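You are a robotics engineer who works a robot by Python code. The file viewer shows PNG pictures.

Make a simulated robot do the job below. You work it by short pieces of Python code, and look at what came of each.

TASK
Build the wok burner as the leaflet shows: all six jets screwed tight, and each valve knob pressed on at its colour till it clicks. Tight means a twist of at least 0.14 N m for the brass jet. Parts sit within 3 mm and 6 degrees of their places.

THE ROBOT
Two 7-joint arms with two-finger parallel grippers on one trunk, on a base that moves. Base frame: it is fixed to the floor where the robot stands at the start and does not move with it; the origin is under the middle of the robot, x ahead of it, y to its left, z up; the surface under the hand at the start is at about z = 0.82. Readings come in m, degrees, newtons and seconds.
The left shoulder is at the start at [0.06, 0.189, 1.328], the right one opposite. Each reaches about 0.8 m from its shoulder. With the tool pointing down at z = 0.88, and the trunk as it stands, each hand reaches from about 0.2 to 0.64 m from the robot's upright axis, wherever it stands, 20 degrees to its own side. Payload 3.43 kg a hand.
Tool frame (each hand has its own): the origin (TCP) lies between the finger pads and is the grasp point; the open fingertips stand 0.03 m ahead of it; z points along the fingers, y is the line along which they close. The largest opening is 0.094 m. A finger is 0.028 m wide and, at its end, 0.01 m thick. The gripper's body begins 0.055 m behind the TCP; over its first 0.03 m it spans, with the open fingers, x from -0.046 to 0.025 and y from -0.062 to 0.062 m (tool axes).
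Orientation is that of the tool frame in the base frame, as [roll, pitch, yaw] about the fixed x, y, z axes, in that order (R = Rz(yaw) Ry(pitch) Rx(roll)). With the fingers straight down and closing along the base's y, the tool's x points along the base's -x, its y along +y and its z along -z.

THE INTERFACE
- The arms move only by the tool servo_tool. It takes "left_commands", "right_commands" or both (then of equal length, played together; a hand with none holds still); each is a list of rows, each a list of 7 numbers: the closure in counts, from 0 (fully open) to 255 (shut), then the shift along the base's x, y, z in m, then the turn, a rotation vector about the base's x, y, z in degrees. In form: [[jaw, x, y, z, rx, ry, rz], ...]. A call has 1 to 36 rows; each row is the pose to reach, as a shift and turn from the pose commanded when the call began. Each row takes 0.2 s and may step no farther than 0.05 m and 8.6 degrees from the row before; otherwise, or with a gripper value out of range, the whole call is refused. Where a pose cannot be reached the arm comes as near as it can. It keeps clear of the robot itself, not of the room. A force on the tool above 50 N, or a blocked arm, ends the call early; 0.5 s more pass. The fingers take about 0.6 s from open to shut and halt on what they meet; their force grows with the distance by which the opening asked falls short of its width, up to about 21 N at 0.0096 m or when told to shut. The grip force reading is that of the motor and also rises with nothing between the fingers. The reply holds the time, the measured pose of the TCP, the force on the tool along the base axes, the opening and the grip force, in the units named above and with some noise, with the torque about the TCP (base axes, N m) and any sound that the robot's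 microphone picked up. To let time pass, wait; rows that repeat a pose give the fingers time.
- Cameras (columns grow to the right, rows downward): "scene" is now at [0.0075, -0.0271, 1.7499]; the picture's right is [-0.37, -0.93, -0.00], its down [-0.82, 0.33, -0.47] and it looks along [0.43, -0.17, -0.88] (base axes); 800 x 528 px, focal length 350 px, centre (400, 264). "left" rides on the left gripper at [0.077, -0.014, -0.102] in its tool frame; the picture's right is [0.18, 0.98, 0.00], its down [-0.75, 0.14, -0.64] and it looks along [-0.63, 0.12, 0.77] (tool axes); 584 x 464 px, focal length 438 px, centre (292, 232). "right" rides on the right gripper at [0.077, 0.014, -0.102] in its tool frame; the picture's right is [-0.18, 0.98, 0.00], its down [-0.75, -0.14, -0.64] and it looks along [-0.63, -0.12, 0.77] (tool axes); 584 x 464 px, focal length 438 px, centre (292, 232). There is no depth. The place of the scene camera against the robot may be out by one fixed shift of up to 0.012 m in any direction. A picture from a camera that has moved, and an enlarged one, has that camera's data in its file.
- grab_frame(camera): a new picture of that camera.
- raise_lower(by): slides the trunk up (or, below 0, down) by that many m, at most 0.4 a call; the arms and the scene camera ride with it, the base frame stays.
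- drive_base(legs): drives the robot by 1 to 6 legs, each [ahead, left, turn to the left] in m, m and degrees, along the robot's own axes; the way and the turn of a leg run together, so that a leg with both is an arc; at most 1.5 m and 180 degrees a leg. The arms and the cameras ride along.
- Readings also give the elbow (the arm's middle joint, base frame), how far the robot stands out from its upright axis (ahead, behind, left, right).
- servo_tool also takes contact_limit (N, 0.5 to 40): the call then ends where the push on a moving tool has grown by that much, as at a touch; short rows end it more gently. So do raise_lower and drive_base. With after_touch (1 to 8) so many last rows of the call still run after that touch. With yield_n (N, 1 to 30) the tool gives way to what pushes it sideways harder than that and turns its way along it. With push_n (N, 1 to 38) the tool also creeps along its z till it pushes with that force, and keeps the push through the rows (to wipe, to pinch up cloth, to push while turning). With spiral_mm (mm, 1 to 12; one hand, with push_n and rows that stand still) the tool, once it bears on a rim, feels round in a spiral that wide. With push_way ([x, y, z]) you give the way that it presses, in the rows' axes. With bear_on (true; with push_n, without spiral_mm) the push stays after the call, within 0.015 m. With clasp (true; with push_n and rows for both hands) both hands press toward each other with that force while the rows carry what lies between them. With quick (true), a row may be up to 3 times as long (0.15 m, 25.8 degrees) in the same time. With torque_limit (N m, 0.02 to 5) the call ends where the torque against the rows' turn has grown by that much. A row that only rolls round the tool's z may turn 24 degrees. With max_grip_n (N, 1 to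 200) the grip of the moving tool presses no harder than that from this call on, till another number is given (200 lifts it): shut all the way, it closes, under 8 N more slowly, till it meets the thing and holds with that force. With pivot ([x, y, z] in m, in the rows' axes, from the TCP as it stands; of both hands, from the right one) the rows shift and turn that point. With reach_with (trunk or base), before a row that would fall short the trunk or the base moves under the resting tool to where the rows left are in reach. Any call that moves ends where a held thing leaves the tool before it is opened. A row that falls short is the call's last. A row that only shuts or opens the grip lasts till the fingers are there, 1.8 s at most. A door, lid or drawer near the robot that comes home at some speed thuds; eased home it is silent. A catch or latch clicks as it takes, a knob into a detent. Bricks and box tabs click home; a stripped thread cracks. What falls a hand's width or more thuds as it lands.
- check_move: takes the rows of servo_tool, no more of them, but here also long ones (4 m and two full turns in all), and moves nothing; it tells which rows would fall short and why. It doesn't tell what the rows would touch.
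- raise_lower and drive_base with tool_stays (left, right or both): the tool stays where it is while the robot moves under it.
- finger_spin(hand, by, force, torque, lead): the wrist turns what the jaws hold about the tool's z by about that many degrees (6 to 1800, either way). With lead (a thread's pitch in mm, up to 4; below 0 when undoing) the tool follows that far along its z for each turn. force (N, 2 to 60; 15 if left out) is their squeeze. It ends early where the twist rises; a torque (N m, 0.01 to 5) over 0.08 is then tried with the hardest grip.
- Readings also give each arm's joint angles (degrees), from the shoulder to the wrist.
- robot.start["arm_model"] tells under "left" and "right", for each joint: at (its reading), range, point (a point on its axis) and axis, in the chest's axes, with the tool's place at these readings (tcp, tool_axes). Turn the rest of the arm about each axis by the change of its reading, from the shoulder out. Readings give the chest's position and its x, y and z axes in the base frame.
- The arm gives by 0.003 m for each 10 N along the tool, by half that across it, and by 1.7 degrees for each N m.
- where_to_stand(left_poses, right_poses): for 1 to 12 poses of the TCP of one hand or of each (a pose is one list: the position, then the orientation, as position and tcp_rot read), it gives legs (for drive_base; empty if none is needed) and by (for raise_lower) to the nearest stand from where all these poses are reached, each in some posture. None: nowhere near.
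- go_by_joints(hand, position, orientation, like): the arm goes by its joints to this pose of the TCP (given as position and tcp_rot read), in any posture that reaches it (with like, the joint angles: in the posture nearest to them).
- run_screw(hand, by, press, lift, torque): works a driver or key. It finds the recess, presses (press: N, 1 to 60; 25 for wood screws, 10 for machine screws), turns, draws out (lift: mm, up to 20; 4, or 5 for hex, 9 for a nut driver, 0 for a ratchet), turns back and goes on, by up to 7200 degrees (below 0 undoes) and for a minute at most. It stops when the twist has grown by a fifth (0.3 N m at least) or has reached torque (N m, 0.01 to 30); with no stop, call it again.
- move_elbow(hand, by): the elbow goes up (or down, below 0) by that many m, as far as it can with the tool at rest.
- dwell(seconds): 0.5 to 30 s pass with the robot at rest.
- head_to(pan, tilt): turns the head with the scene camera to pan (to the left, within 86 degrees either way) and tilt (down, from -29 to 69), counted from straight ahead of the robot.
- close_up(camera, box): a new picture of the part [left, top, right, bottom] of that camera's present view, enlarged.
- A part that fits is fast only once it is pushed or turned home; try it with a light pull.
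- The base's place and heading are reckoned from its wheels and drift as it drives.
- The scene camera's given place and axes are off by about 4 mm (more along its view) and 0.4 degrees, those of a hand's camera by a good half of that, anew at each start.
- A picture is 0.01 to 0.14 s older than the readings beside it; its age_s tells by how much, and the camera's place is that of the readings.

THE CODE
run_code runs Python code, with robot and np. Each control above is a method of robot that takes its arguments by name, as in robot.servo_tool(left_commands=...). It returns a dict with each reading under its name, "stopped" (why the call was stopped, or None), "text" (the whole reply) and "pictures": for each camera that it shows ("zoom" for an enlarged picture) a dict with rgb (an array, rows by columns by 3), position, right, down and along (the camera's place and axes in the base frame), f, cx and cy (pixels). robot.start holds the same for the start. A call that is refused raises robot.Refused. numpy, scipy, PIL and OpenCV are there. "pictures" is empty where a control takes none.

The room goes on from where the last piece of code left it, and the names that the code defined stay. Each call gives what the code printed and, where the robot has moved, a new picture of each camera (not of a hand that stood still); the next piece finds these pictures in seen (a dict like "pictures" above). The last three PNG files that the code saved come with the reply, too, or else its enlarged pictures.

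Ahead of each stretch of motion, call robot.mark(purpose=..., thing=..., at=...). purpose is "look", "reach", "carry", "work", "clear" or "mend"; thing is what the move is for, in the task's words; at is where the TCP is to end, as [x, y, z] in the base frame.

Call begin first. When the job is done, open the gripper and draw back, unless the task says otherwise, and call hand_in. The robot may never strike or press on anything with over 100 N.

Request:
begin()

```text
The code runs in /workdir/runs/start0.
time_s: 0.0
left_position: [0.3465, 0.049, 1.1974]
left_tcp_rot: [180.0, -0.1, -179.9]
left_ft_force: [0.0, 0.7, -0.1]
left_wrist_torque: [-0.03, 0.02, 0.0]
left_grip_width: 0.0941
left_gripper_force: 0.1
left_joint angles: [-26.0, 15.3, 9.6, 121.8, 0.0, 33.3, 26.0]
left_elbow: [0.1856, 0.1243, 1.6076]
right_position: [0.337, -0.2395, 1.0968]
right_tcp_rot: [-179.9, -0.1, 180.0]
right_ft_force: [0.2, 1.1, -0.5]
right_wrist_torque: [0.03, -0.02, 0.01]
right_grip_width: 0.0939
right_gripper_force: 0.0
right_joint angles: [10.3, 22.5, 22.8, 124.4, 0.0, 10.3, -10.4]
right_elbow: [0.255, -0.2229, 1.5645]
trunk travel left (down, up): [-0.9, 0.09]
robot x, y, heading: [-0.0014, -0.0016, -0.2]
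stands out: [0.401, 0.23, 0.276, 0.302]
chest position: [0.0015, -0.0014, 1.3273]
chest axes: [[1.0, 0.0, -0.0012], [0.0, 1.0, 0.0006], [0.0012, -0.0006, 1.0]]
head pan, tilt: [-21.8, 62.1]
at 0 s; pictures: scene, right, left
```

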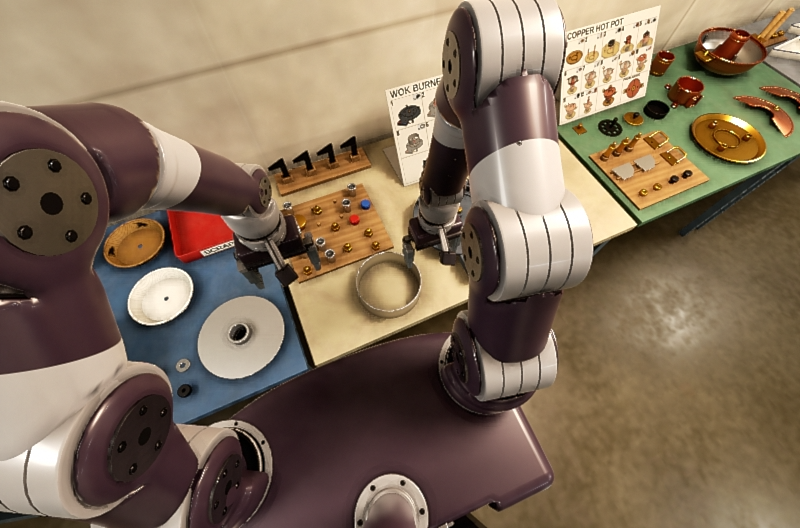

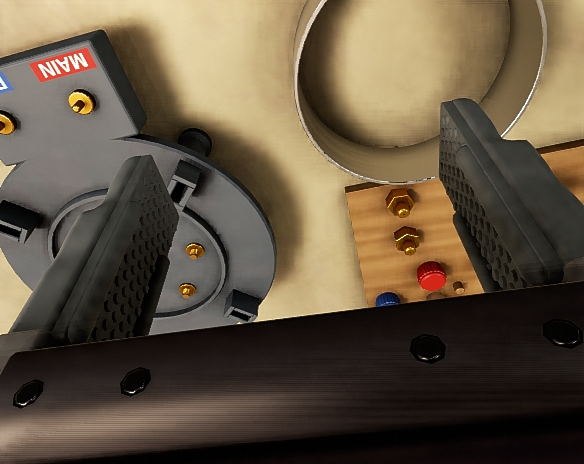

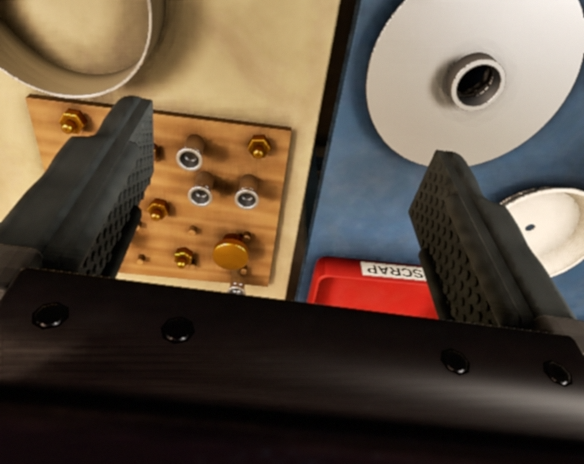

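```python
import numpy as np, cv2
from PIL import Image
print(robot.start.keys())
print(robot.start['arm_model'])
for c,p in robot.start['pictures'].items():
    print(c,{k:v for k,v in p.items() if k!='rgb'})
r=robot.close_up(camera='scene',box=[370,60,510,200])
r=robot.close_up(camera='scene',box=[250,130,420,300])
r=robot.close_up(camera='scene',box=[540,0,700,140])
```

```text
dict_keys(['stopped', 'text', 'time_s', 'left_position', 'left_tcp_rot', 'left_ft_force', 'left_wrist_torque', 'left_grip_width', 'left_gripper_force', 'left_joint angles', 'left_elbow', 'right_position', 'right_tcp_rot', 'right_ft_force', 'right_wrist_torque', 'right_grip_width', 'right_gripper_force', 'right_joint angles', 'right_elbow', 'trunk travel left (down, up)', 'robot x, y, heading', 'stands out', 'chest position', 'chest axes', 'head pan, tilt', 'pictures', 'arm_model'])
{'left': {'at': [-26.02, 15.28, 9.64, 121.77, -0.01, 33.29, 26.03], 'range': [[-129.0, 129.0], [-18.0, 155.0], [-26.0, 95.0], [2.0, 147.0], [-164.0, 164.0], [-115.0, 55.0], [-172.0, 172.0]], 'point': [[0.0585, 0.1895, -0.0996], [0.0583, 0.1896, 0.0004], [0.0958, 0.1713, 0.1536], [0.184, 0.1282, 0.2831], [0.2528, 0.0946, 0.2299], [0.3437, 0.0502, 0.0763], [0.3438, 0.0502, 0.0063]], 'axis': [[-0.0012, 0.0006, 1.0], [0.4387, 0.8986, 0.0], [0.4387, 0.8986, 0.0], [0.4387, 0.8986, 0.0], [-0.4944, 0.2413, 0.8351], [0.4389, 0.8985, 0.0002], [-0.0015, 0.0005, 1.0]], 'slides': [False, False, False, False, False, False, False], 'tcp': [0.344, 0.0501, -0.1287], 'tool_axes': [[-1.0, 0.0, -0.0015], [0.0, 1.0, -0.0005], [0.0015, -0.0005, -1.0]]}, 'right': {'at': [10.34, 22.48, 22.8, 124.4, 0.01, 10.3, -10.35], 'range': [[-129.0, 129.0], [-18.0, 155.0], [-26.0, 95.0], [2.0, 147.0], [-164.0, 164.0], [-115.0, 55.0], [-172.0, 172.0]],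 'point': [[0.0585, -0.1881, -0.0994], [0.0583, -0.1881, 0.0006], [0.1179, -0.1989, 0.1474], [0.2527, -0.2235, 0.2346], [0.3017, -0.2324, 0.1558], [0.3343, -0.2385, -0.0252], [0.3344, -0.2385, -0.0952]], 'axis': [[0.0012, -0.0006, -1.0], [0.1796, 0.9837, -0.0003], [0.1796, 0.9837, -0.0003], [0.1796, 0.9837, -0.0003], [0.1775, -0.0327, -0.9836], [0.1797, 0.9837, -0.0003], [0.0016, -0.0006, -1.0]], 'slides': [False, False, False, False, False, False, False], 'tcp': [0.3346, -0.2386, -0.2302], 'tool_axes': [[-1.0, 0.0, -0.0016], [0.0, 1.0, -0.0006], [0.0016, -0.0006, -1.0]]}}
scene {'position': array([ 0.0075, -0.0271,  1.7499]), 'right': array([-3.715e-01, -9.284e-01, -1.000e-04]), 'down': array([-0.8214,  0.3287, -0.4662]), 'along': array([ 0.4329, -0.1731, -0.8847]), 'f': 350.1, 'cx': 400.0, 'cy': 264.0, 'age_s': 0.025}
right {'position': array([ 0.2595, -0.2246,  1.1976]), 'right': array([1.844e-01, 9.828e-01, 8.000e-04]), 'down': array([ 0.7541, -0.142 ,  0.6413]), 'along': array([ 0.6304, -0.1178, -0.7673]), 'f': 438.2, 'cx': 292.0, 'cy': 232.0, 'age_s': 0.032}
left {'position': array([0.2702, 0.0326, 1.3005]), 'right': array([-1.845e-01,  9.828e-01,  8.000e-04]), 'down': array([0.7539, 0.1409, 0.6416]), 'along': array([ 0.6306,  0.1189, -0.767 ]), 'f': 438.2, 'cx': 292.0, 'cy': 232.0, 'age_s': 0.03}
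at 0 s; pictures: 002_zoom.png, 003_zoom.png, 004_zoom.png
```

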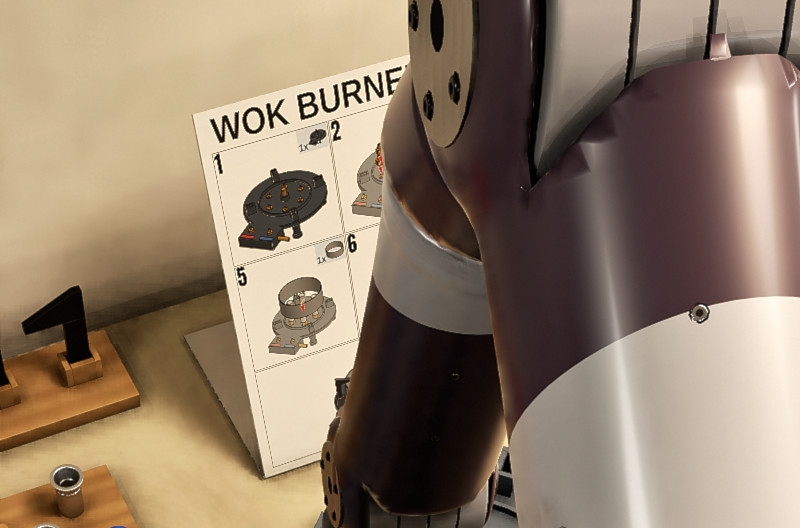

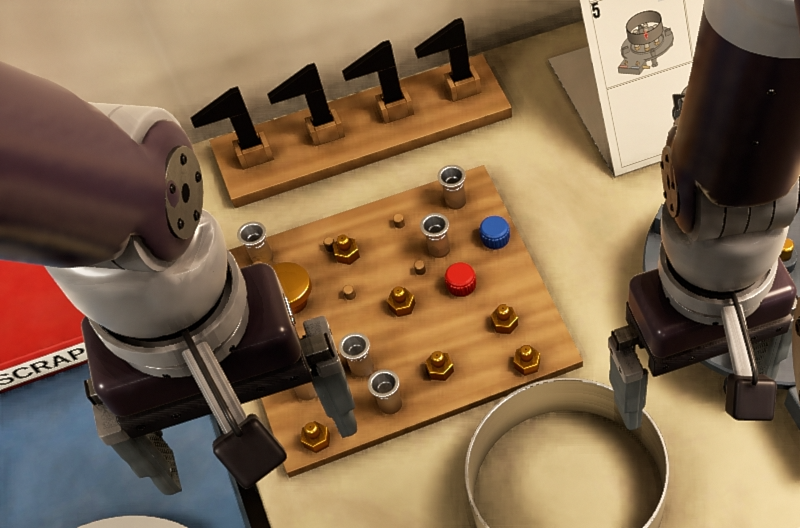

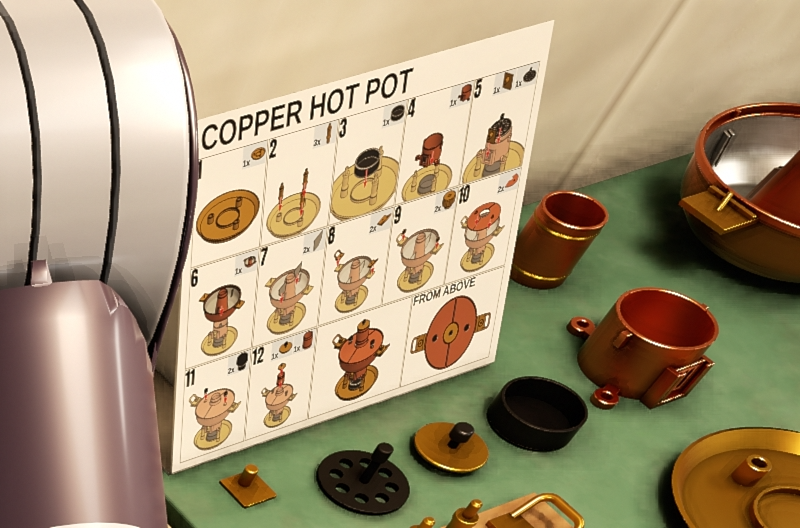

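```python
from scipy.spatial.transform import Rotation as Rot
def ray(p,u,v):
    d=np.array(p['along'])+np.array(p['right'])*(u-p['cx'])/p['f']+np.array(p['down'])*(v-p['cy'])/p['f']
    return np.array(p['position']),d/np.linalg.norm(d)
def onz(p,u,v,z):
    o,d=ray(p,u,v); return o+d*(z-o[2])/d[2]
def proj(p,X):
    X=np.asarray(X,float)-np.array(p['position'])
    a=X@np.array(p['along']); return np.stack([p['cx']+p['f']*(X@np.array(p['right']))/a,p['cy']+p['f']*(X@np.array(p['down']))/a],-1)
def tri(obs):
    A=np.zeros((3,3));b=np.zeros(3)
    for p,u,v in obs:
        o,d=ray(p,u,v);M=np.eye(3)-np.outer(d,d);A+=M;b+=M@o
    X=np.linalg.solve(A,b)
    return X,[np.round(proj(p,X)-[u,v],1) for p,u,v in obs]
np.set_printoptions(precision=4,suppress=True,linewidth=150)
S0=robot.start['pictures']
for n,(u,v) in dict(ring=(389,287),boardFR=(394,247),boardBR=(371,183),boardFL=(300,282),leaflet=(405,186),tableFL=(314,365),tableFR=(637,225),rack=(320,178)).items():
    print(n,onz(S0['scene'],u,v,0.82))
z0=[]
z0.append(robot.close_up(camera='right',box=[0,20,340,340])['pictures']['zoom'])
z0.append(robot.close_up(camera='right',box=[330,160,500,320])['pictures']['zoom'])
z0.append(robot.close_up(camera='left',box=[20,80,310,310])['pictures']['zoom'])
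```

```text
ring [ 0.4043 -0.1514  0.82  ]
boardFR [ 0.5244 -0.2139  0.82  ]
boardBR [ 0.79   -0.2333  0.82  ]
boardFL [0.5159 0.0844 0.82  ]
leaflet [ 0.7347 -0.3362  0.82  ]
tableFL [0.2695 0.1096 0.82  ]
tableFR [ 0.3122 -0.963   0.82  ]
rack [ 0.8763 -0.0774  0.82  ]
at 0 s; pictures: 005_zoom.png, 006_zoom.png, 007_zoom.png
```

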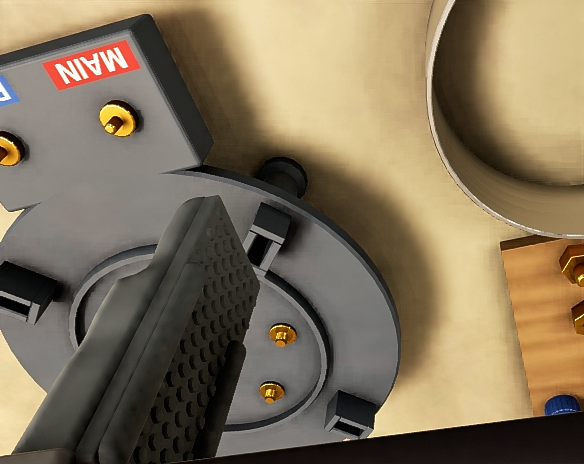

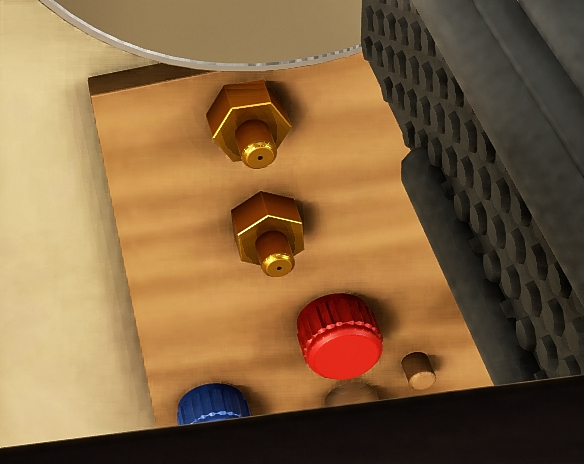

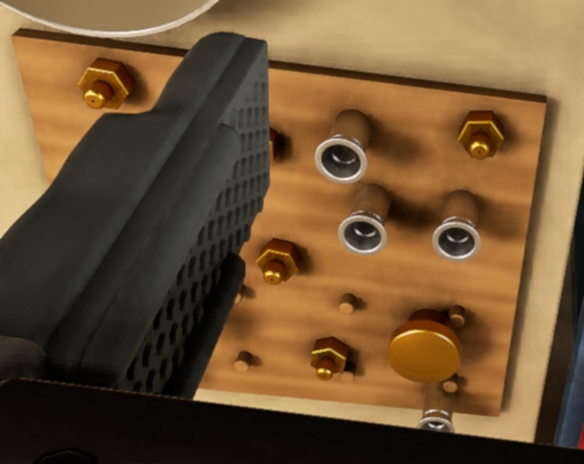

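```python
def R_of(rpy): return Rot.from_euler('xyz',rpy,degrees=True)
def Rdown(yaw): # yaw 0 = start orientation (camera toward robot)
    return Rot.from_euler('z',yaw,degrees=True)*R_of([180,0,180])
last=robot.start
def brief(r,h=None):
    for s in (['left','right'] if h is None else [h]):
        print(s,'p',r[s+'_position'],'rot',r[s+'_tcp_rot'],'F',r[s+'_ft_force'],'T',r[s+'_wrist_torque'],'w',r[s+'_grip_width'],'g',r[s+'_gripper_force'],'J',r[s+'_joint angles'])
    print('t',r['time_s'],'stopped',r['stopped'],{k:v for k,v in r.items() if 'sound' in k or 'heard' in k})
robot.mark(purpose='look',thing='leaflet and wok burner',at=[0.25,-0.46,1.14])
d=np.array([0.25,-0.46,1.14])-np.array(robot.start['right_position'])
n=8
rows=[[0,*(d*(0.5-0.5*np.cos(np.pi*(i+1)/n))),0,0,0] for i in range(n)]
print(robot.check_move(right_commands=rows)['text'])
r=robot.servo_tool(right_commands=rows); last=r
print(r['text'])
```

```text
every row is in reach
time_s: 2.6
left_position: [0.3467, 0.0473, 1.1981]
left_tcp_rot: [179.9, -0.1, -179.9]
left_ft_force: [-0.2, 0.1, -0.6]
left_wrist_torque: [-0.02, 0.0, 0.01]
left_grip_width: 0.0941
left_gripper_force: 0.0
left_joint angles: [-26.0, 15.4, 9.6, 121.6, 0.0, 33.5, 26.0]
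left_elbow: [0.1885, 0.1245, 1.6093]
right_position: [0.2487, -0.4589, 1.1394]
right_tcp_rot: [180.0, -0.1, 180.0]
right_ft_force: [1.3, -0.1, -1.0]
right_wrist_torque: [0.0, -0.02, -0.01]
right_grip_width: 0.0939
right_gripper_force: 0.1
right_joint angles: [55.0, 21.8, 17.0, 116.9, -0.1, 24.4, -54.9]
right_elbow: [0.167, -0.3414, 1.5803]
right joints allow a turn about the tool's z of: [220.0, -110.0]
trunk travel left (down, up): [-0.9, 0.09]
robot x, y, heading: [-0.0014, -0.0016, -0.2]
stands out: [0.401, 0.23, 0.275, 0.521]
chest position: [0.0021, -0.0005, 1.3278]
chest axes: [[1.0, 0.0, -0.0008], [0.0, 1.0, 0.0013], [0.0008, -0.0013, 1.0]]
head pan, tilt: [-21.8, 62.1]
at 3 s; pictures: scene, right
```

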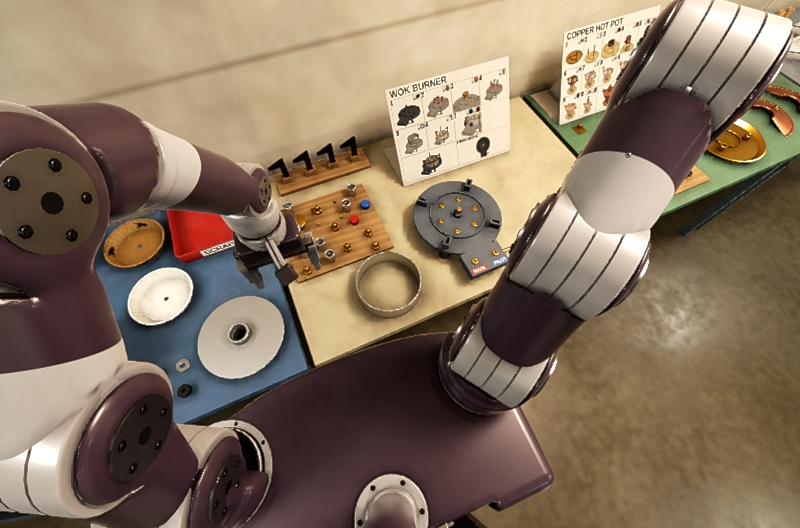

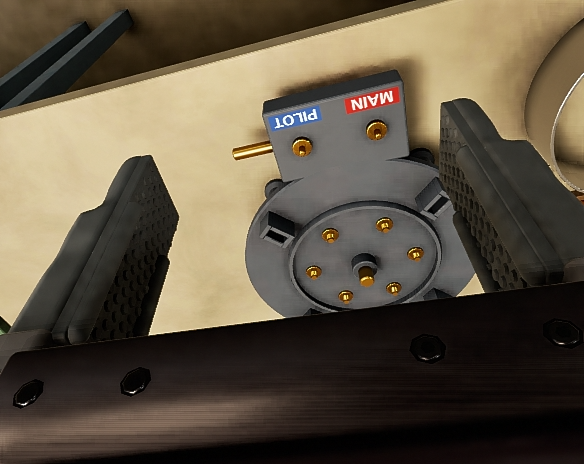

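```python
S1=dict(seen)
def cu(cam,box,name=None,scale=1):
    p=robot.close_up(camera=cam,box=box)['pictures']['zoom']
    if name:
        im=Image.fromarray(p['rgb'])
        if scale!=1: im=im.resize((int(im.width*scale),int(im.height*scale)),Image.LANCZOS)
        im.save(name)
    return p
L=cu('scene',[380,55,520,190],'leaf.png',2)
L1=cu('scene',[385,75,455,130],'leaf1.png',1.5)
L2=cu('scene',[445,60,515,115],'leaf2.png',1.5)
```

```text
at 3 s; pictures: leaf.png, leaf1.png, leaf2.png
```

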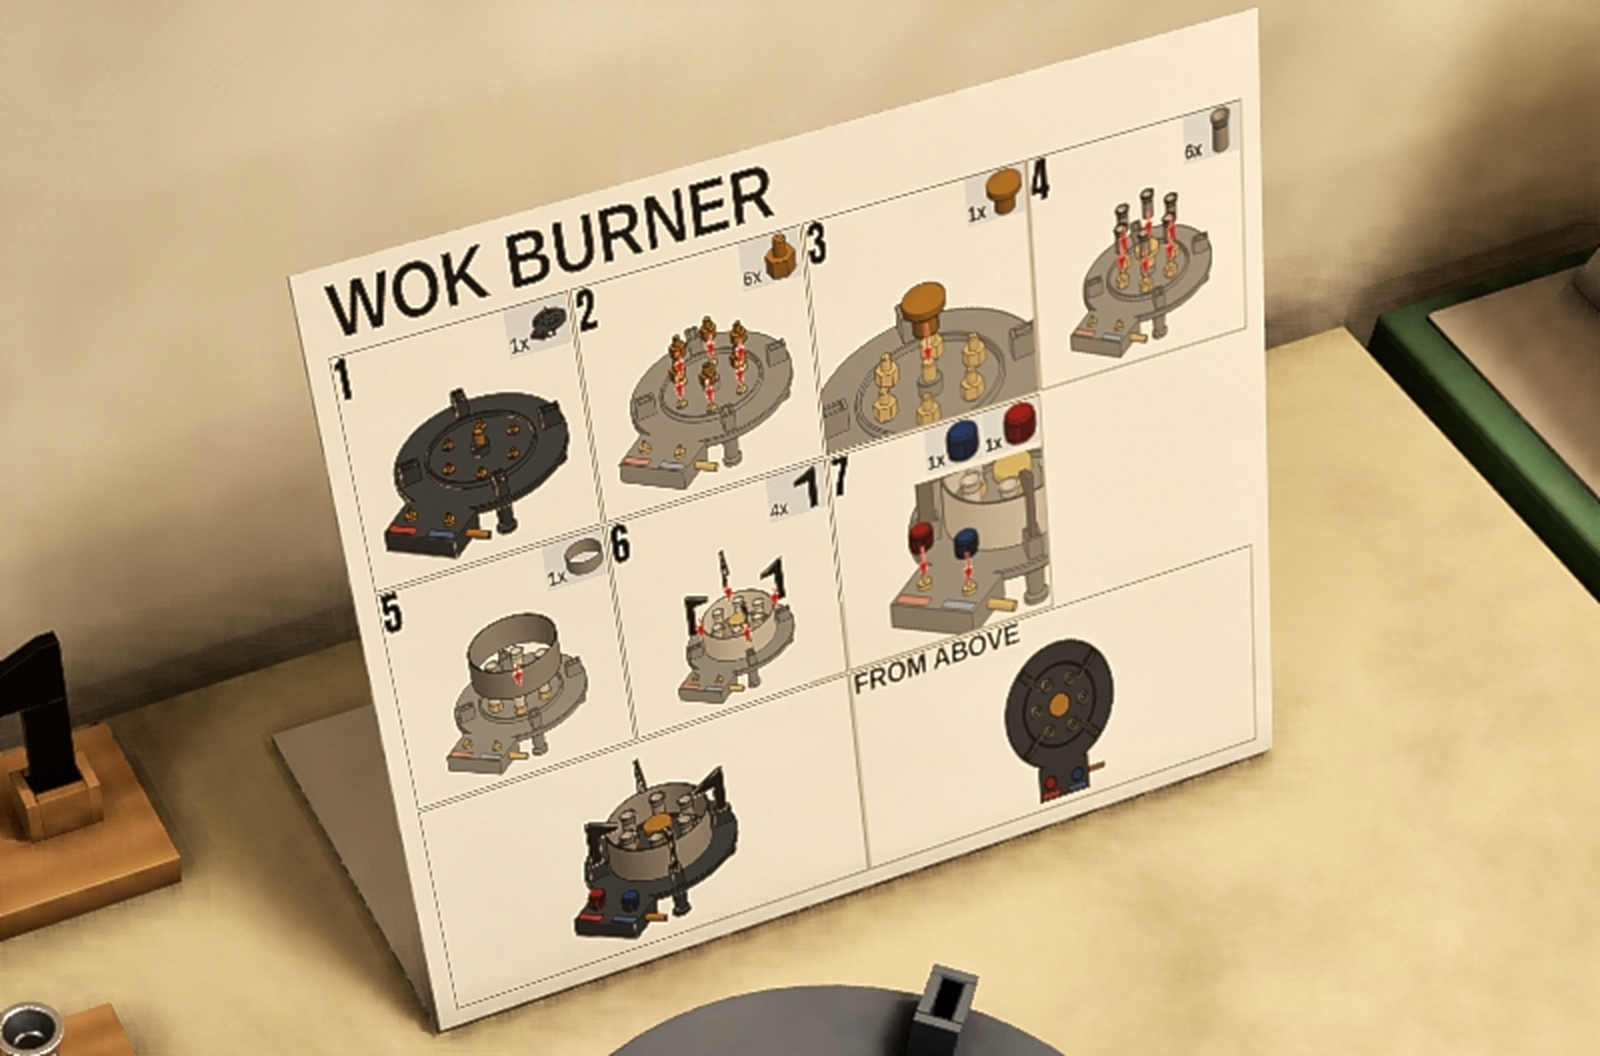

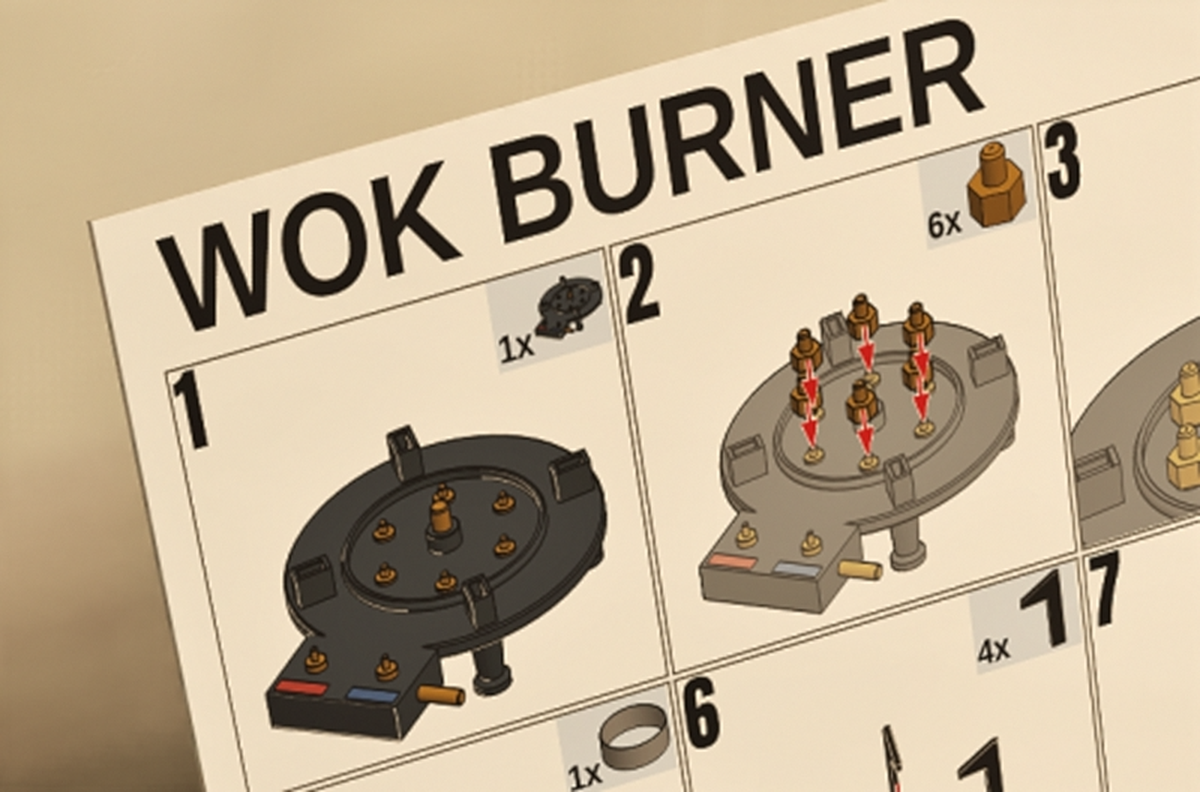

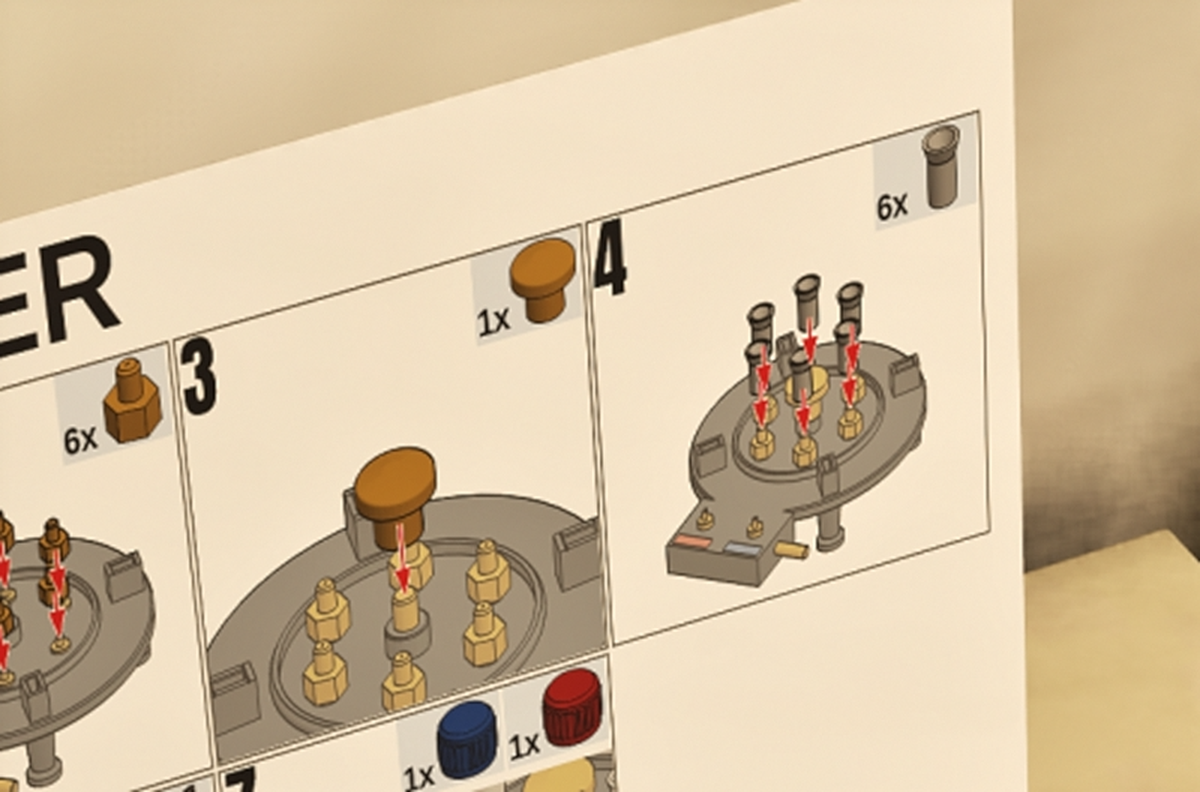

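```python
L3=cu('scene',[390,110,460,160],'leaf3.png',2)
L4=cu('scene',[440,95,510,145],'leaf4.png',2)
L5=cu('scene',[415,130,505,185],'leaf5.png',2)
```

```text
at 3 s; pictures: leaf3.png, leaf4.png, leaf5.png
```

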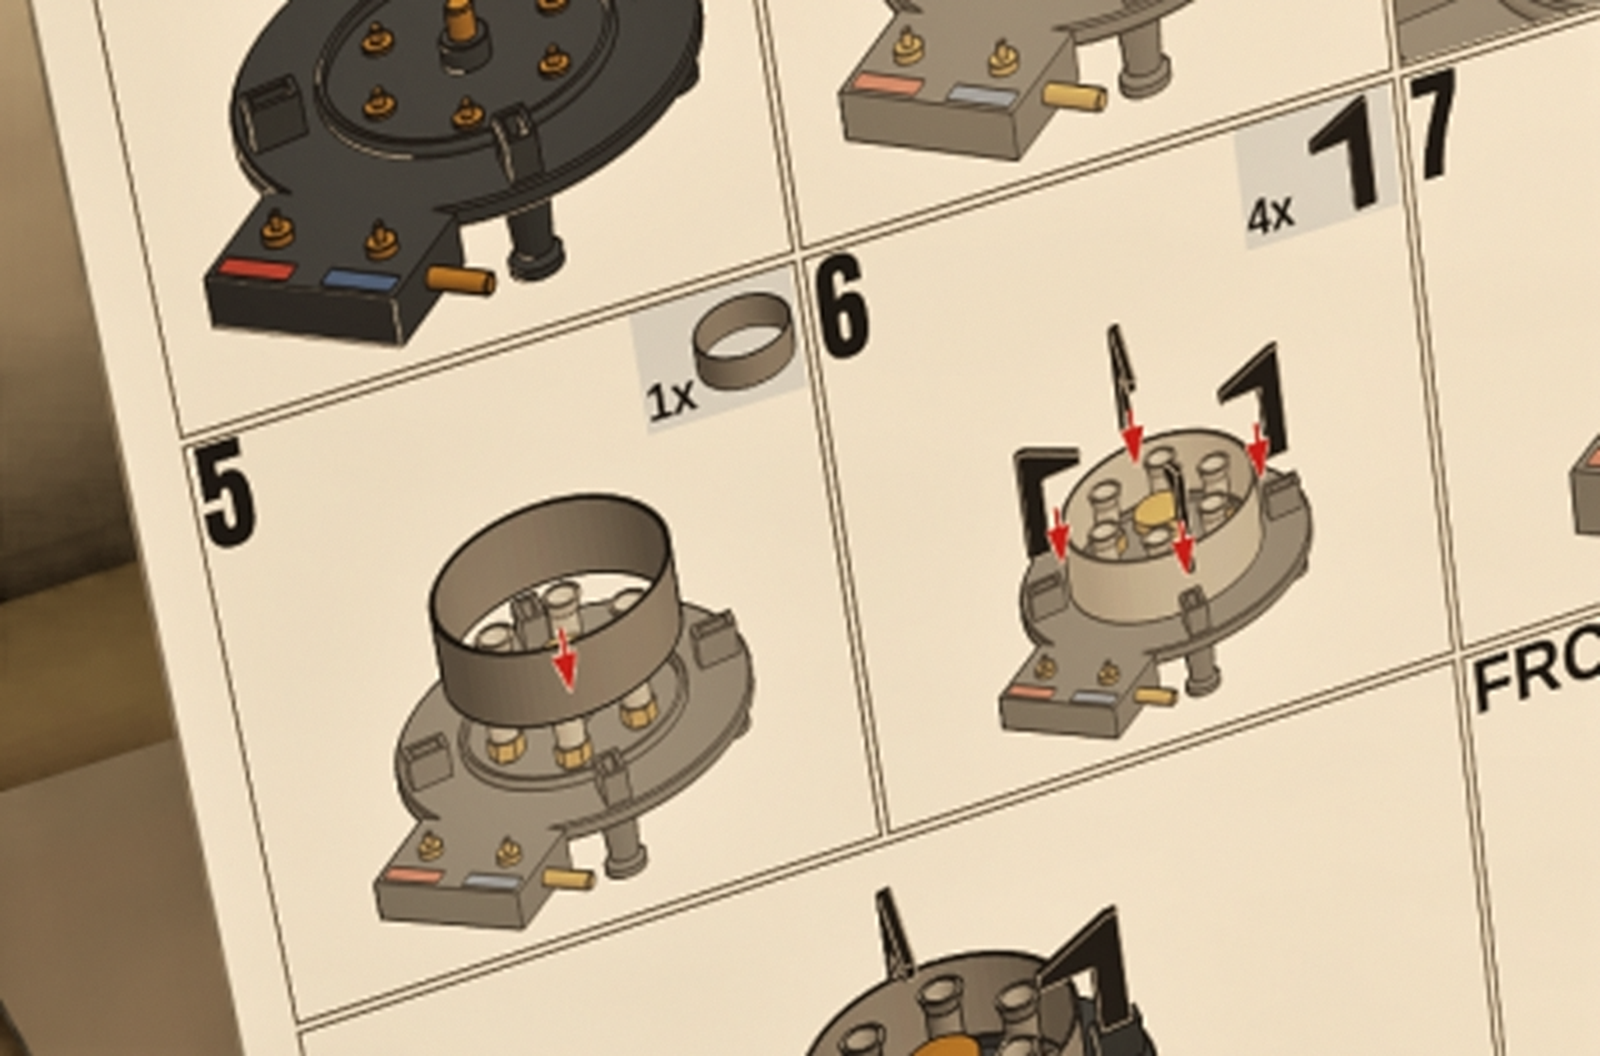

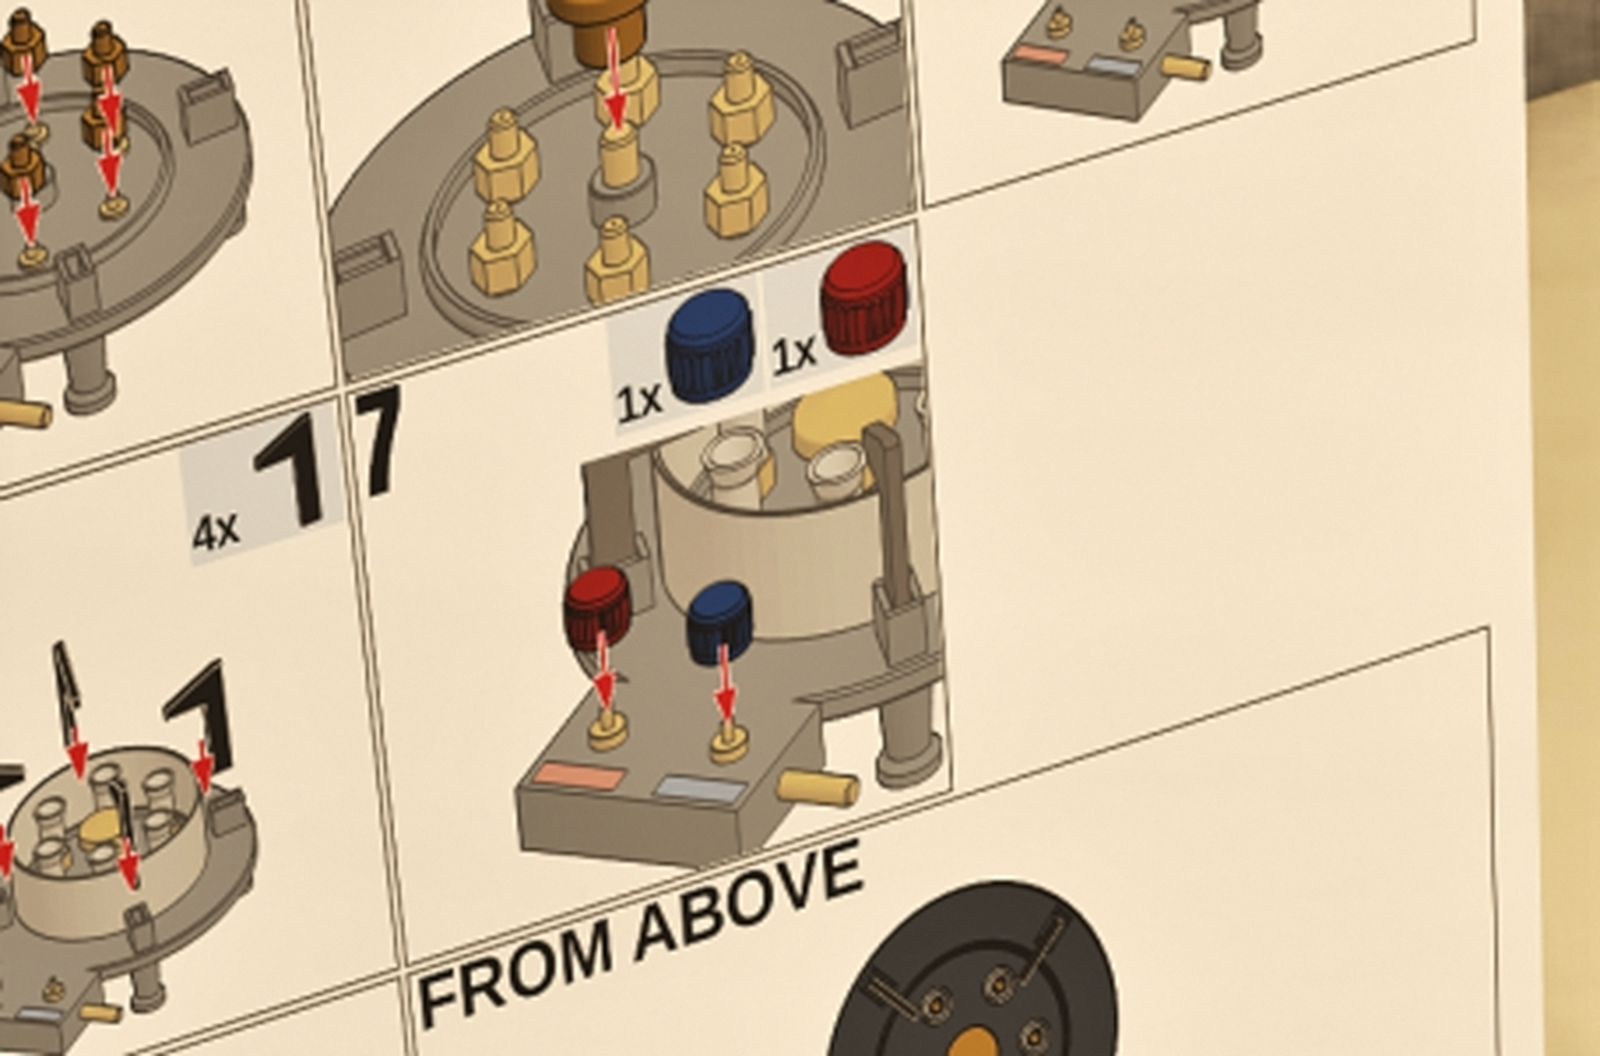

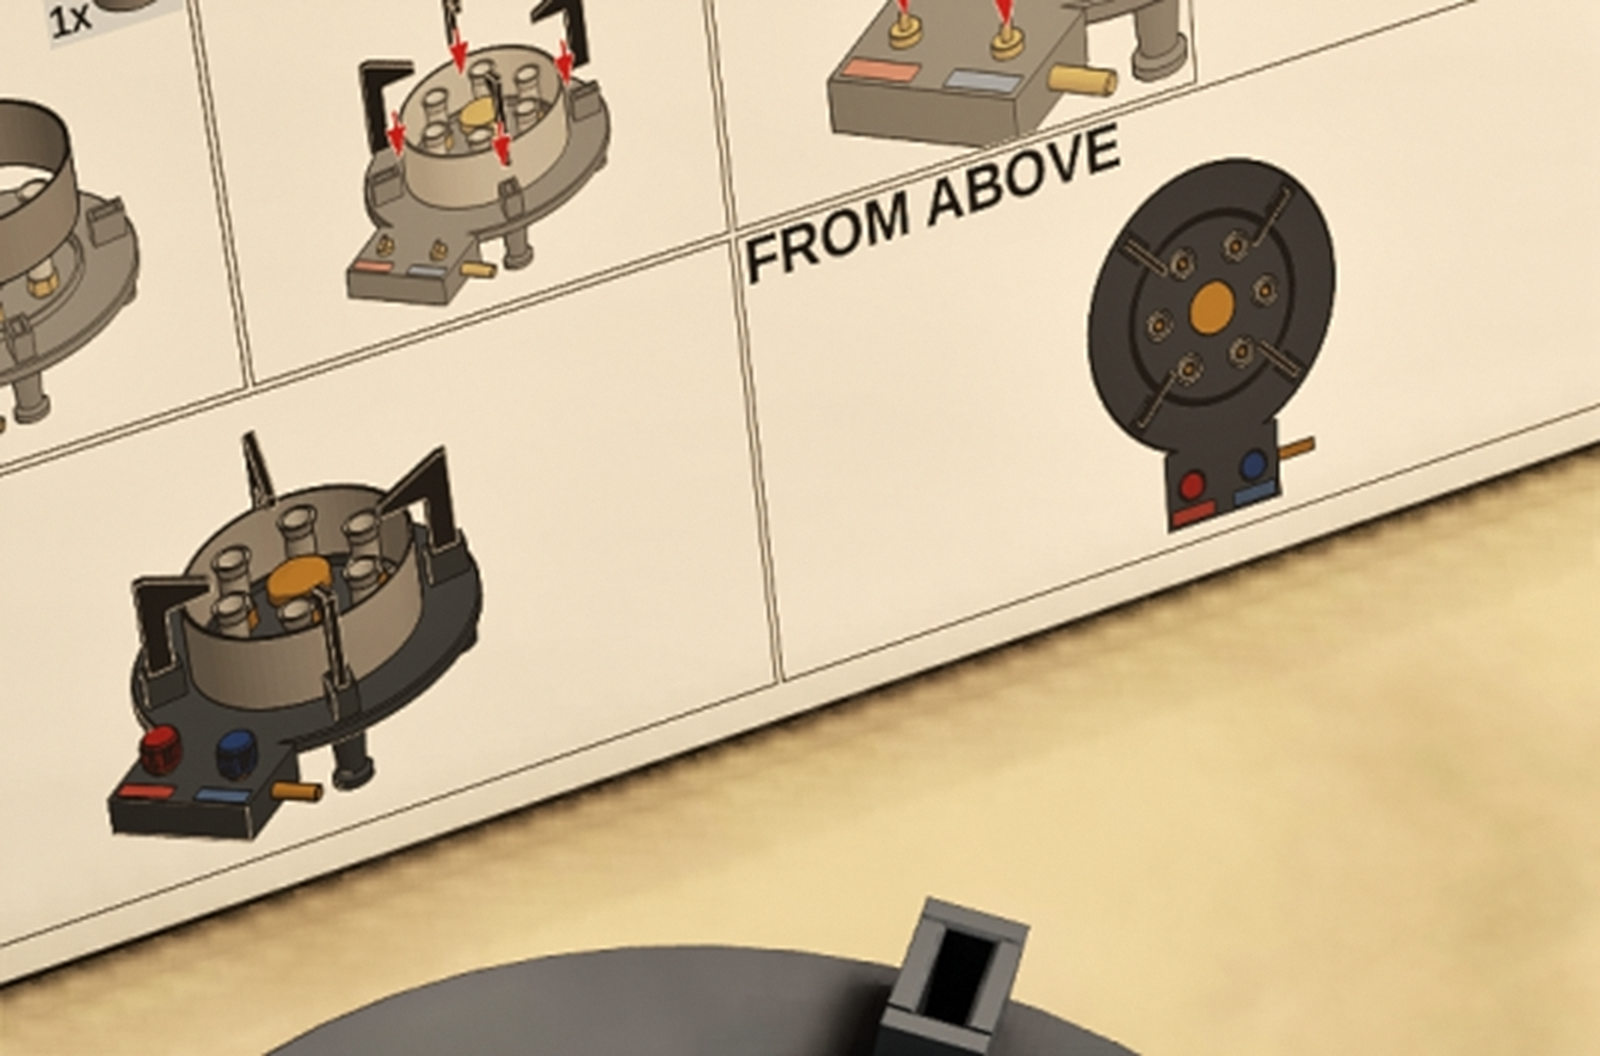

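```python
B_s=cu('scene',[400,170,535,290],'b_s.png',1.5)
B_r=cu('right',[225,60,485,320],'b_r.png',2)
P_s=cu('scene',[262,125,402,290],'p_s.png',1.5)
for p in (B_s,B_r,P_s): print({k:v for k,v in p.items() if k!='rgb'},p['rgb'].shape)
```

```text
{'position': array([ 0.0068, -0.0283,  1.7499]), 'right': array([-0.3715, -0.9284, -0.0009]), 'down': array([-0.8211,  0.329 , -0.4663]), 'along': array([ 0.4332, -0.1725, -0.8846]), 'f': 1540.6, 'cx': 103.0, 'cy': 413.6, 'age_s': 0.029} (528, 800, 3)
{'position': array([ 0.1722, -0.4445,  1.2421]), 'right': array([0.1846, 0.9828, 0.0009]), 'down': array([ 0.754 , -0.1423,  0.6412]), 'along': array([ 0.6304, -0.1177, -0.7674]), 'f': 782.1, 'cx': 179.6, 'cy': 307.0, 'age_s': 0.036} (464, 584, 3)
{'position': array([ 0.0068, -0.0283,  1.7499]), 'right': array([-0.3715, -0.9284, -0.0009]), 'down': array([-0.8211,  0.329 , -0.4663]), 'along': array([ 0.4332, -0.1725, -0.8846]), 'f': 1120.5, 'cx': 617.6, 'cy': 444.8, 'age_s': 0.029} (528, 800, 3)
at 3 s; pictures: b_s.png, b_r.png, p_s.png
```

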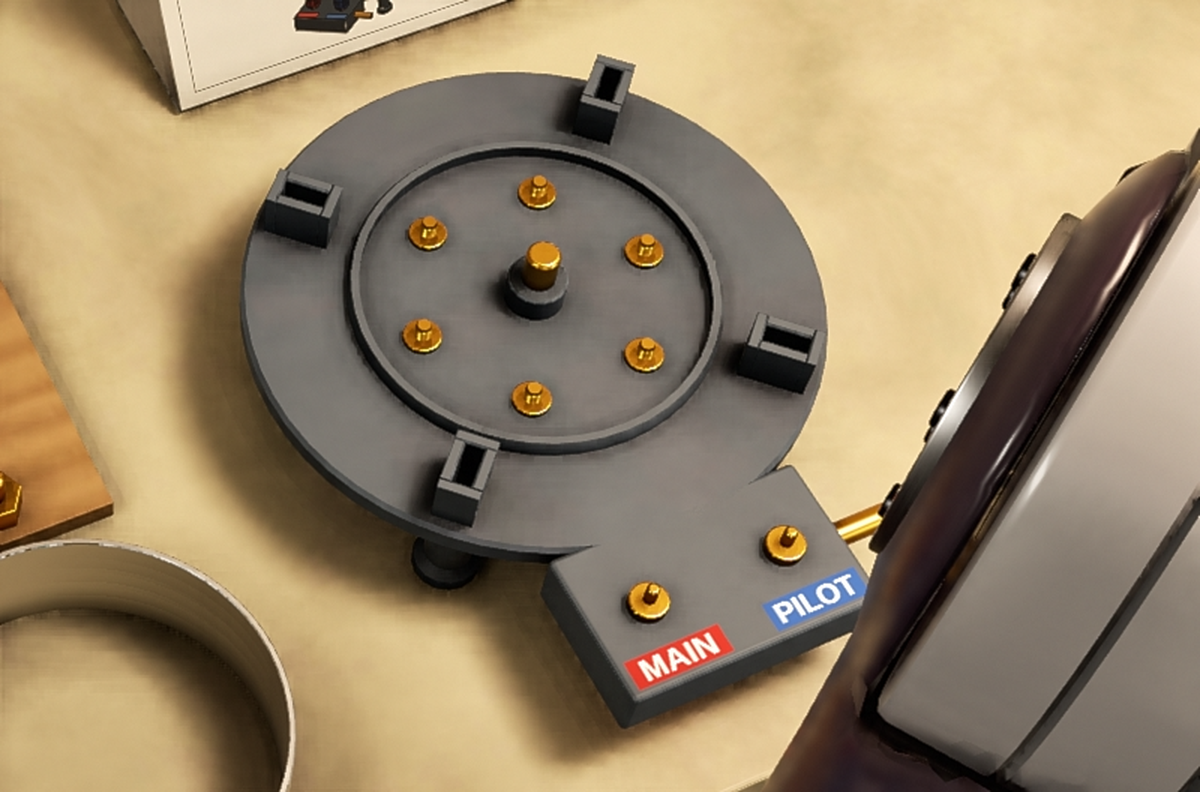

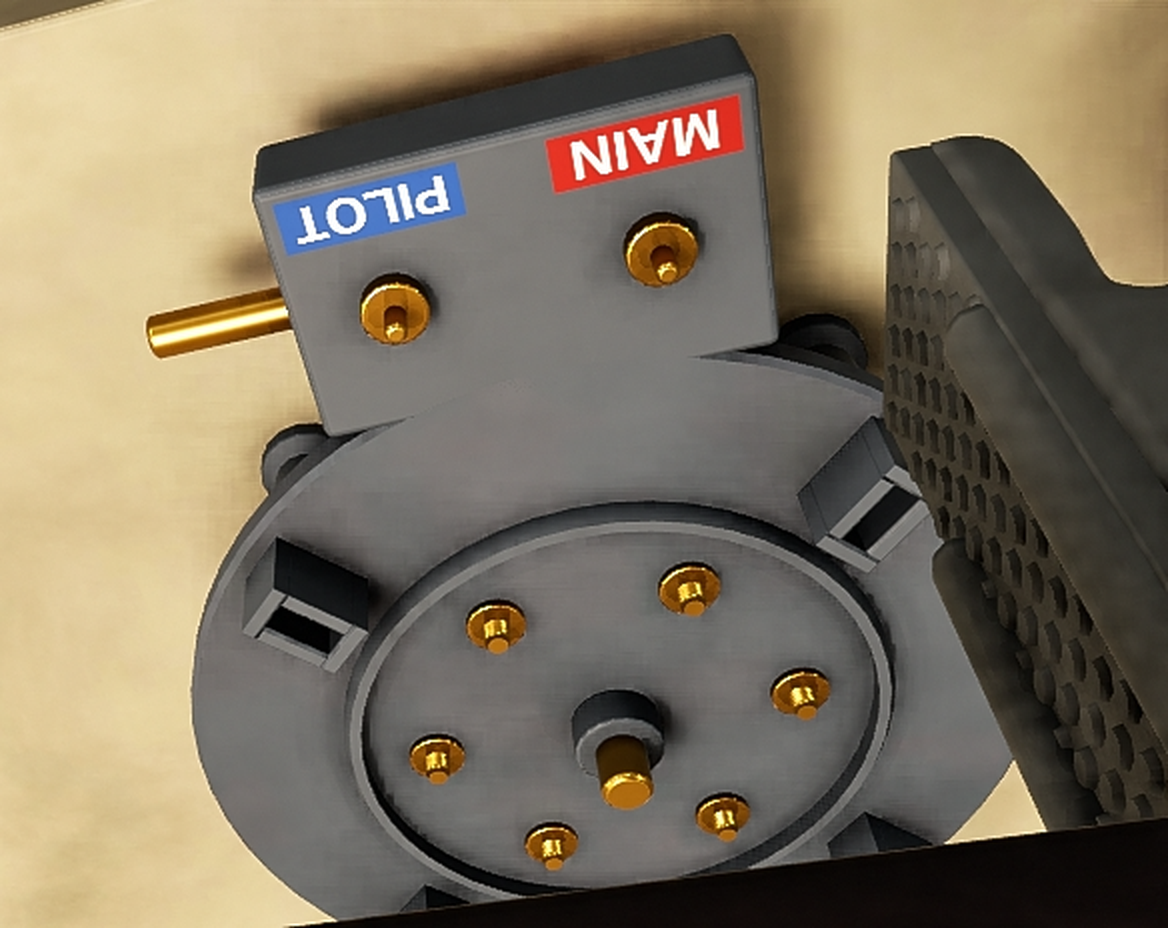

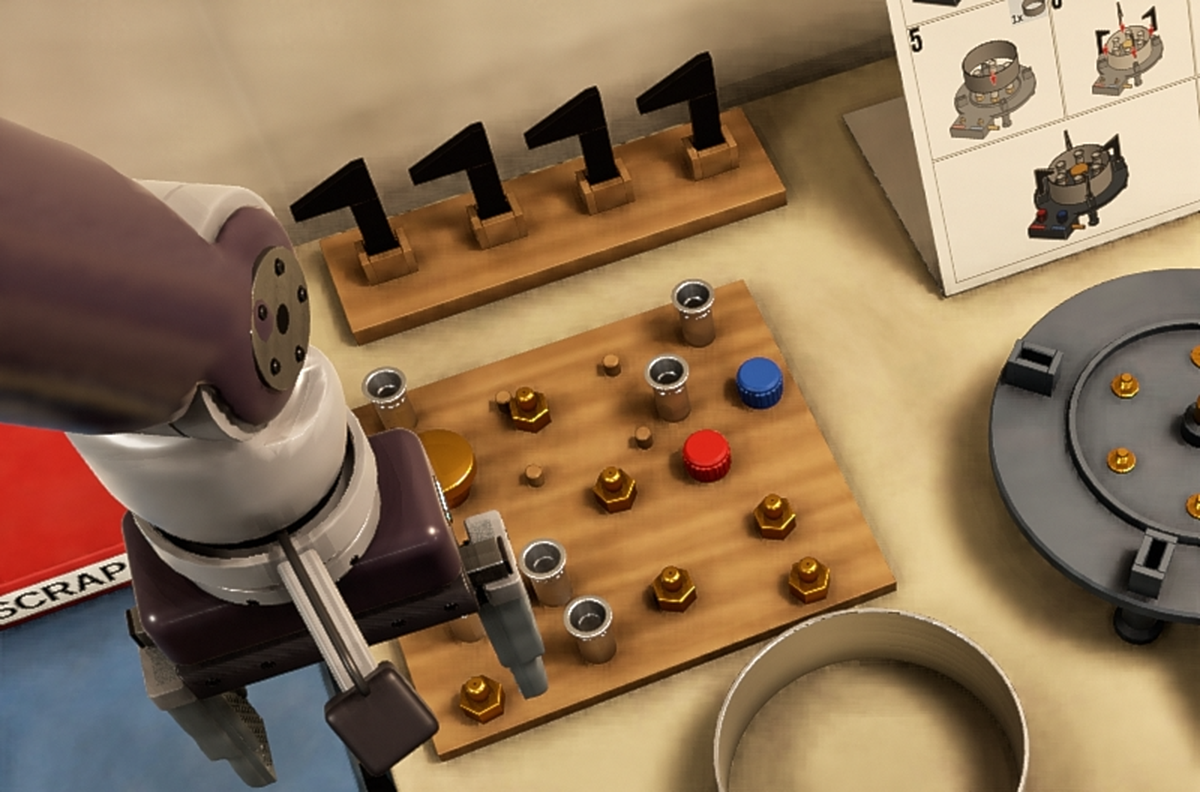

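```python
sb=dict(s0=(540,182),s1=(647,240),s2=(648,345),s3=(534,389),s4=(424,325),s5=(430,222),c=(543,254),main=(652,589),pilot=(790,533))
rb=dict(s0=(554,864),s1=(438,776),s2=(498,645),s3=(694,607),s4=(807,712),s5=(728,835),c=(628,790),main=(668,271),pilot=(394,334))
B={}
for k in sb:
    X,e=tri([(B_s,sb[k][0]/1.5,sb[k][1]/1.5),(B_r,rb[k][0]/2,rb[k][1]/2)]);B[k]=X;print(k,X,e)
print(tri([(B_r,668/2,271/2),(z0[0],111,128)]))
print(tri([(B_r,807/2,712/2),(z0[0],281,341)]))
print(tri([(B_r,728/2,835/2),(z0[0],270,399)]))
# parts
ps=dict(j0=(808,566),j1=(773,502),j2=(673,575),j3=(614,475),j4=(527,395),j5=(480,684),red=(707,450),blue=(760,376),t0=(589,616),t1=(543,559),t3=(667,373),t4=(692,298),t5=(384,385))
pr=dict(j0=(260,157),j1=(279,266),red=(343,354))
pl=dict(j0=(94,99),j3=(274,277),j4=(325,373),j5=(479,151),t0=(340,160),t1=(363,235),t5=(436,425))
Pp={}
for k in ps:
    o=[(P_s,ps[k][0]/1.5,ps[k][1]/1.5)]
    if k in pr:o.append((z0[1],*pr[k]))
    if k in pl:o.append((z0[2],*pl[k]))
    if len(o)>1:
        X,e=tri(o);Pp[k]=X;print(k,X,e)
```

```text
s0 [ 0.5793 -0.4523  0.8891] [array([ 1.6, -4. ]), array([ 2., -4.])]
s1 [ 0.5322 -0.4845  0.8869] [array([ 1.7, -4.3]), array([ 2.2, -4.4])]
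s2 [ 0.4812 -0.4585  0.8851] [array([ 1.2, -4.9]), array([ 2. , -5.4])]
s3 [ 0.4793 -0.4001  0.8835] [array([ 0.6, -4. ]), array([ 1.3, -4.4])]
s4 [ 0.5273 -0.3679  0.8858] [array([ 0.6, -3.2]), array([ 1.2, -3.5])]
s5 [ 0.5775 -0.3943  0.8881] [array([ 1. , -3.2]), array([ 1.3, -3.3])]
c [ 0.5303 -0.4264  0.9062] [array([ 1. , -3.3]), array([ 1.5, -3.5])]
main [ 0.369  -0.4015  0.8818] [array([-0.4, -3. ]), array([ 0.4, -4. ])]
pilot [ 0.374  -0.4723  0.8789] [array([-0.2, -5.3]), array([ 0.9, -6.6])]
(array([ 0.3637, -0.4034,  0.8952]), [array([ 0. , -0.1]), array([-0. ,  0.2])])
(array([ 0.524 , -0.3697,  0.8906]), [array([-0. , -1.6]), array([-0.1,  1.5])])
(array([ 0.5763, -0.3957,  0.8907]), [array([-0.1, -1.2]), array([-0.1,  1.1])])
j0 [ 0.5313 -0.164   0.8648] [array([ 5.1, -0.4]), array([6.8, 0.1]), array([5.2, 2.6])]
j1 [ 0.5953 -0.1576  0.8498] [array([ 0.2, -0.6]), array([ 0.6, -1.4])]
j3 [ 0.6305 -0.0691  0.8757] [array([2.4, 2.3]), array([1.7, 4.7])]
j4 [ 0.7204 -0.0369  0.8635] [array([3.9, 1.9]), array([3.7, 4.6])]
j5 [0.459  0.0388 0.9792] [array([0.5, 2. ]), array([-1. ,  3.8])]
red [ 0.6532 -0.1319  0.8446] [array([ 0.3, -0.8]), array([ 0.9, -1.7])]
t0 [ 0.5054 -0.0249  0.9308] [array([1.2, 2.8]), array([-0.2,  5.3])]
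t1 [ 0.5592 -0.0122  0.917 ] [array([3. , 3.2]), array([1.9, 6.8])]
t5 [0.7817 0.047  0.8424] [array([6.2, 0.6]), array([6.6, 4. ])]
at 3 s; pictures: none, as the robot has not moved
```

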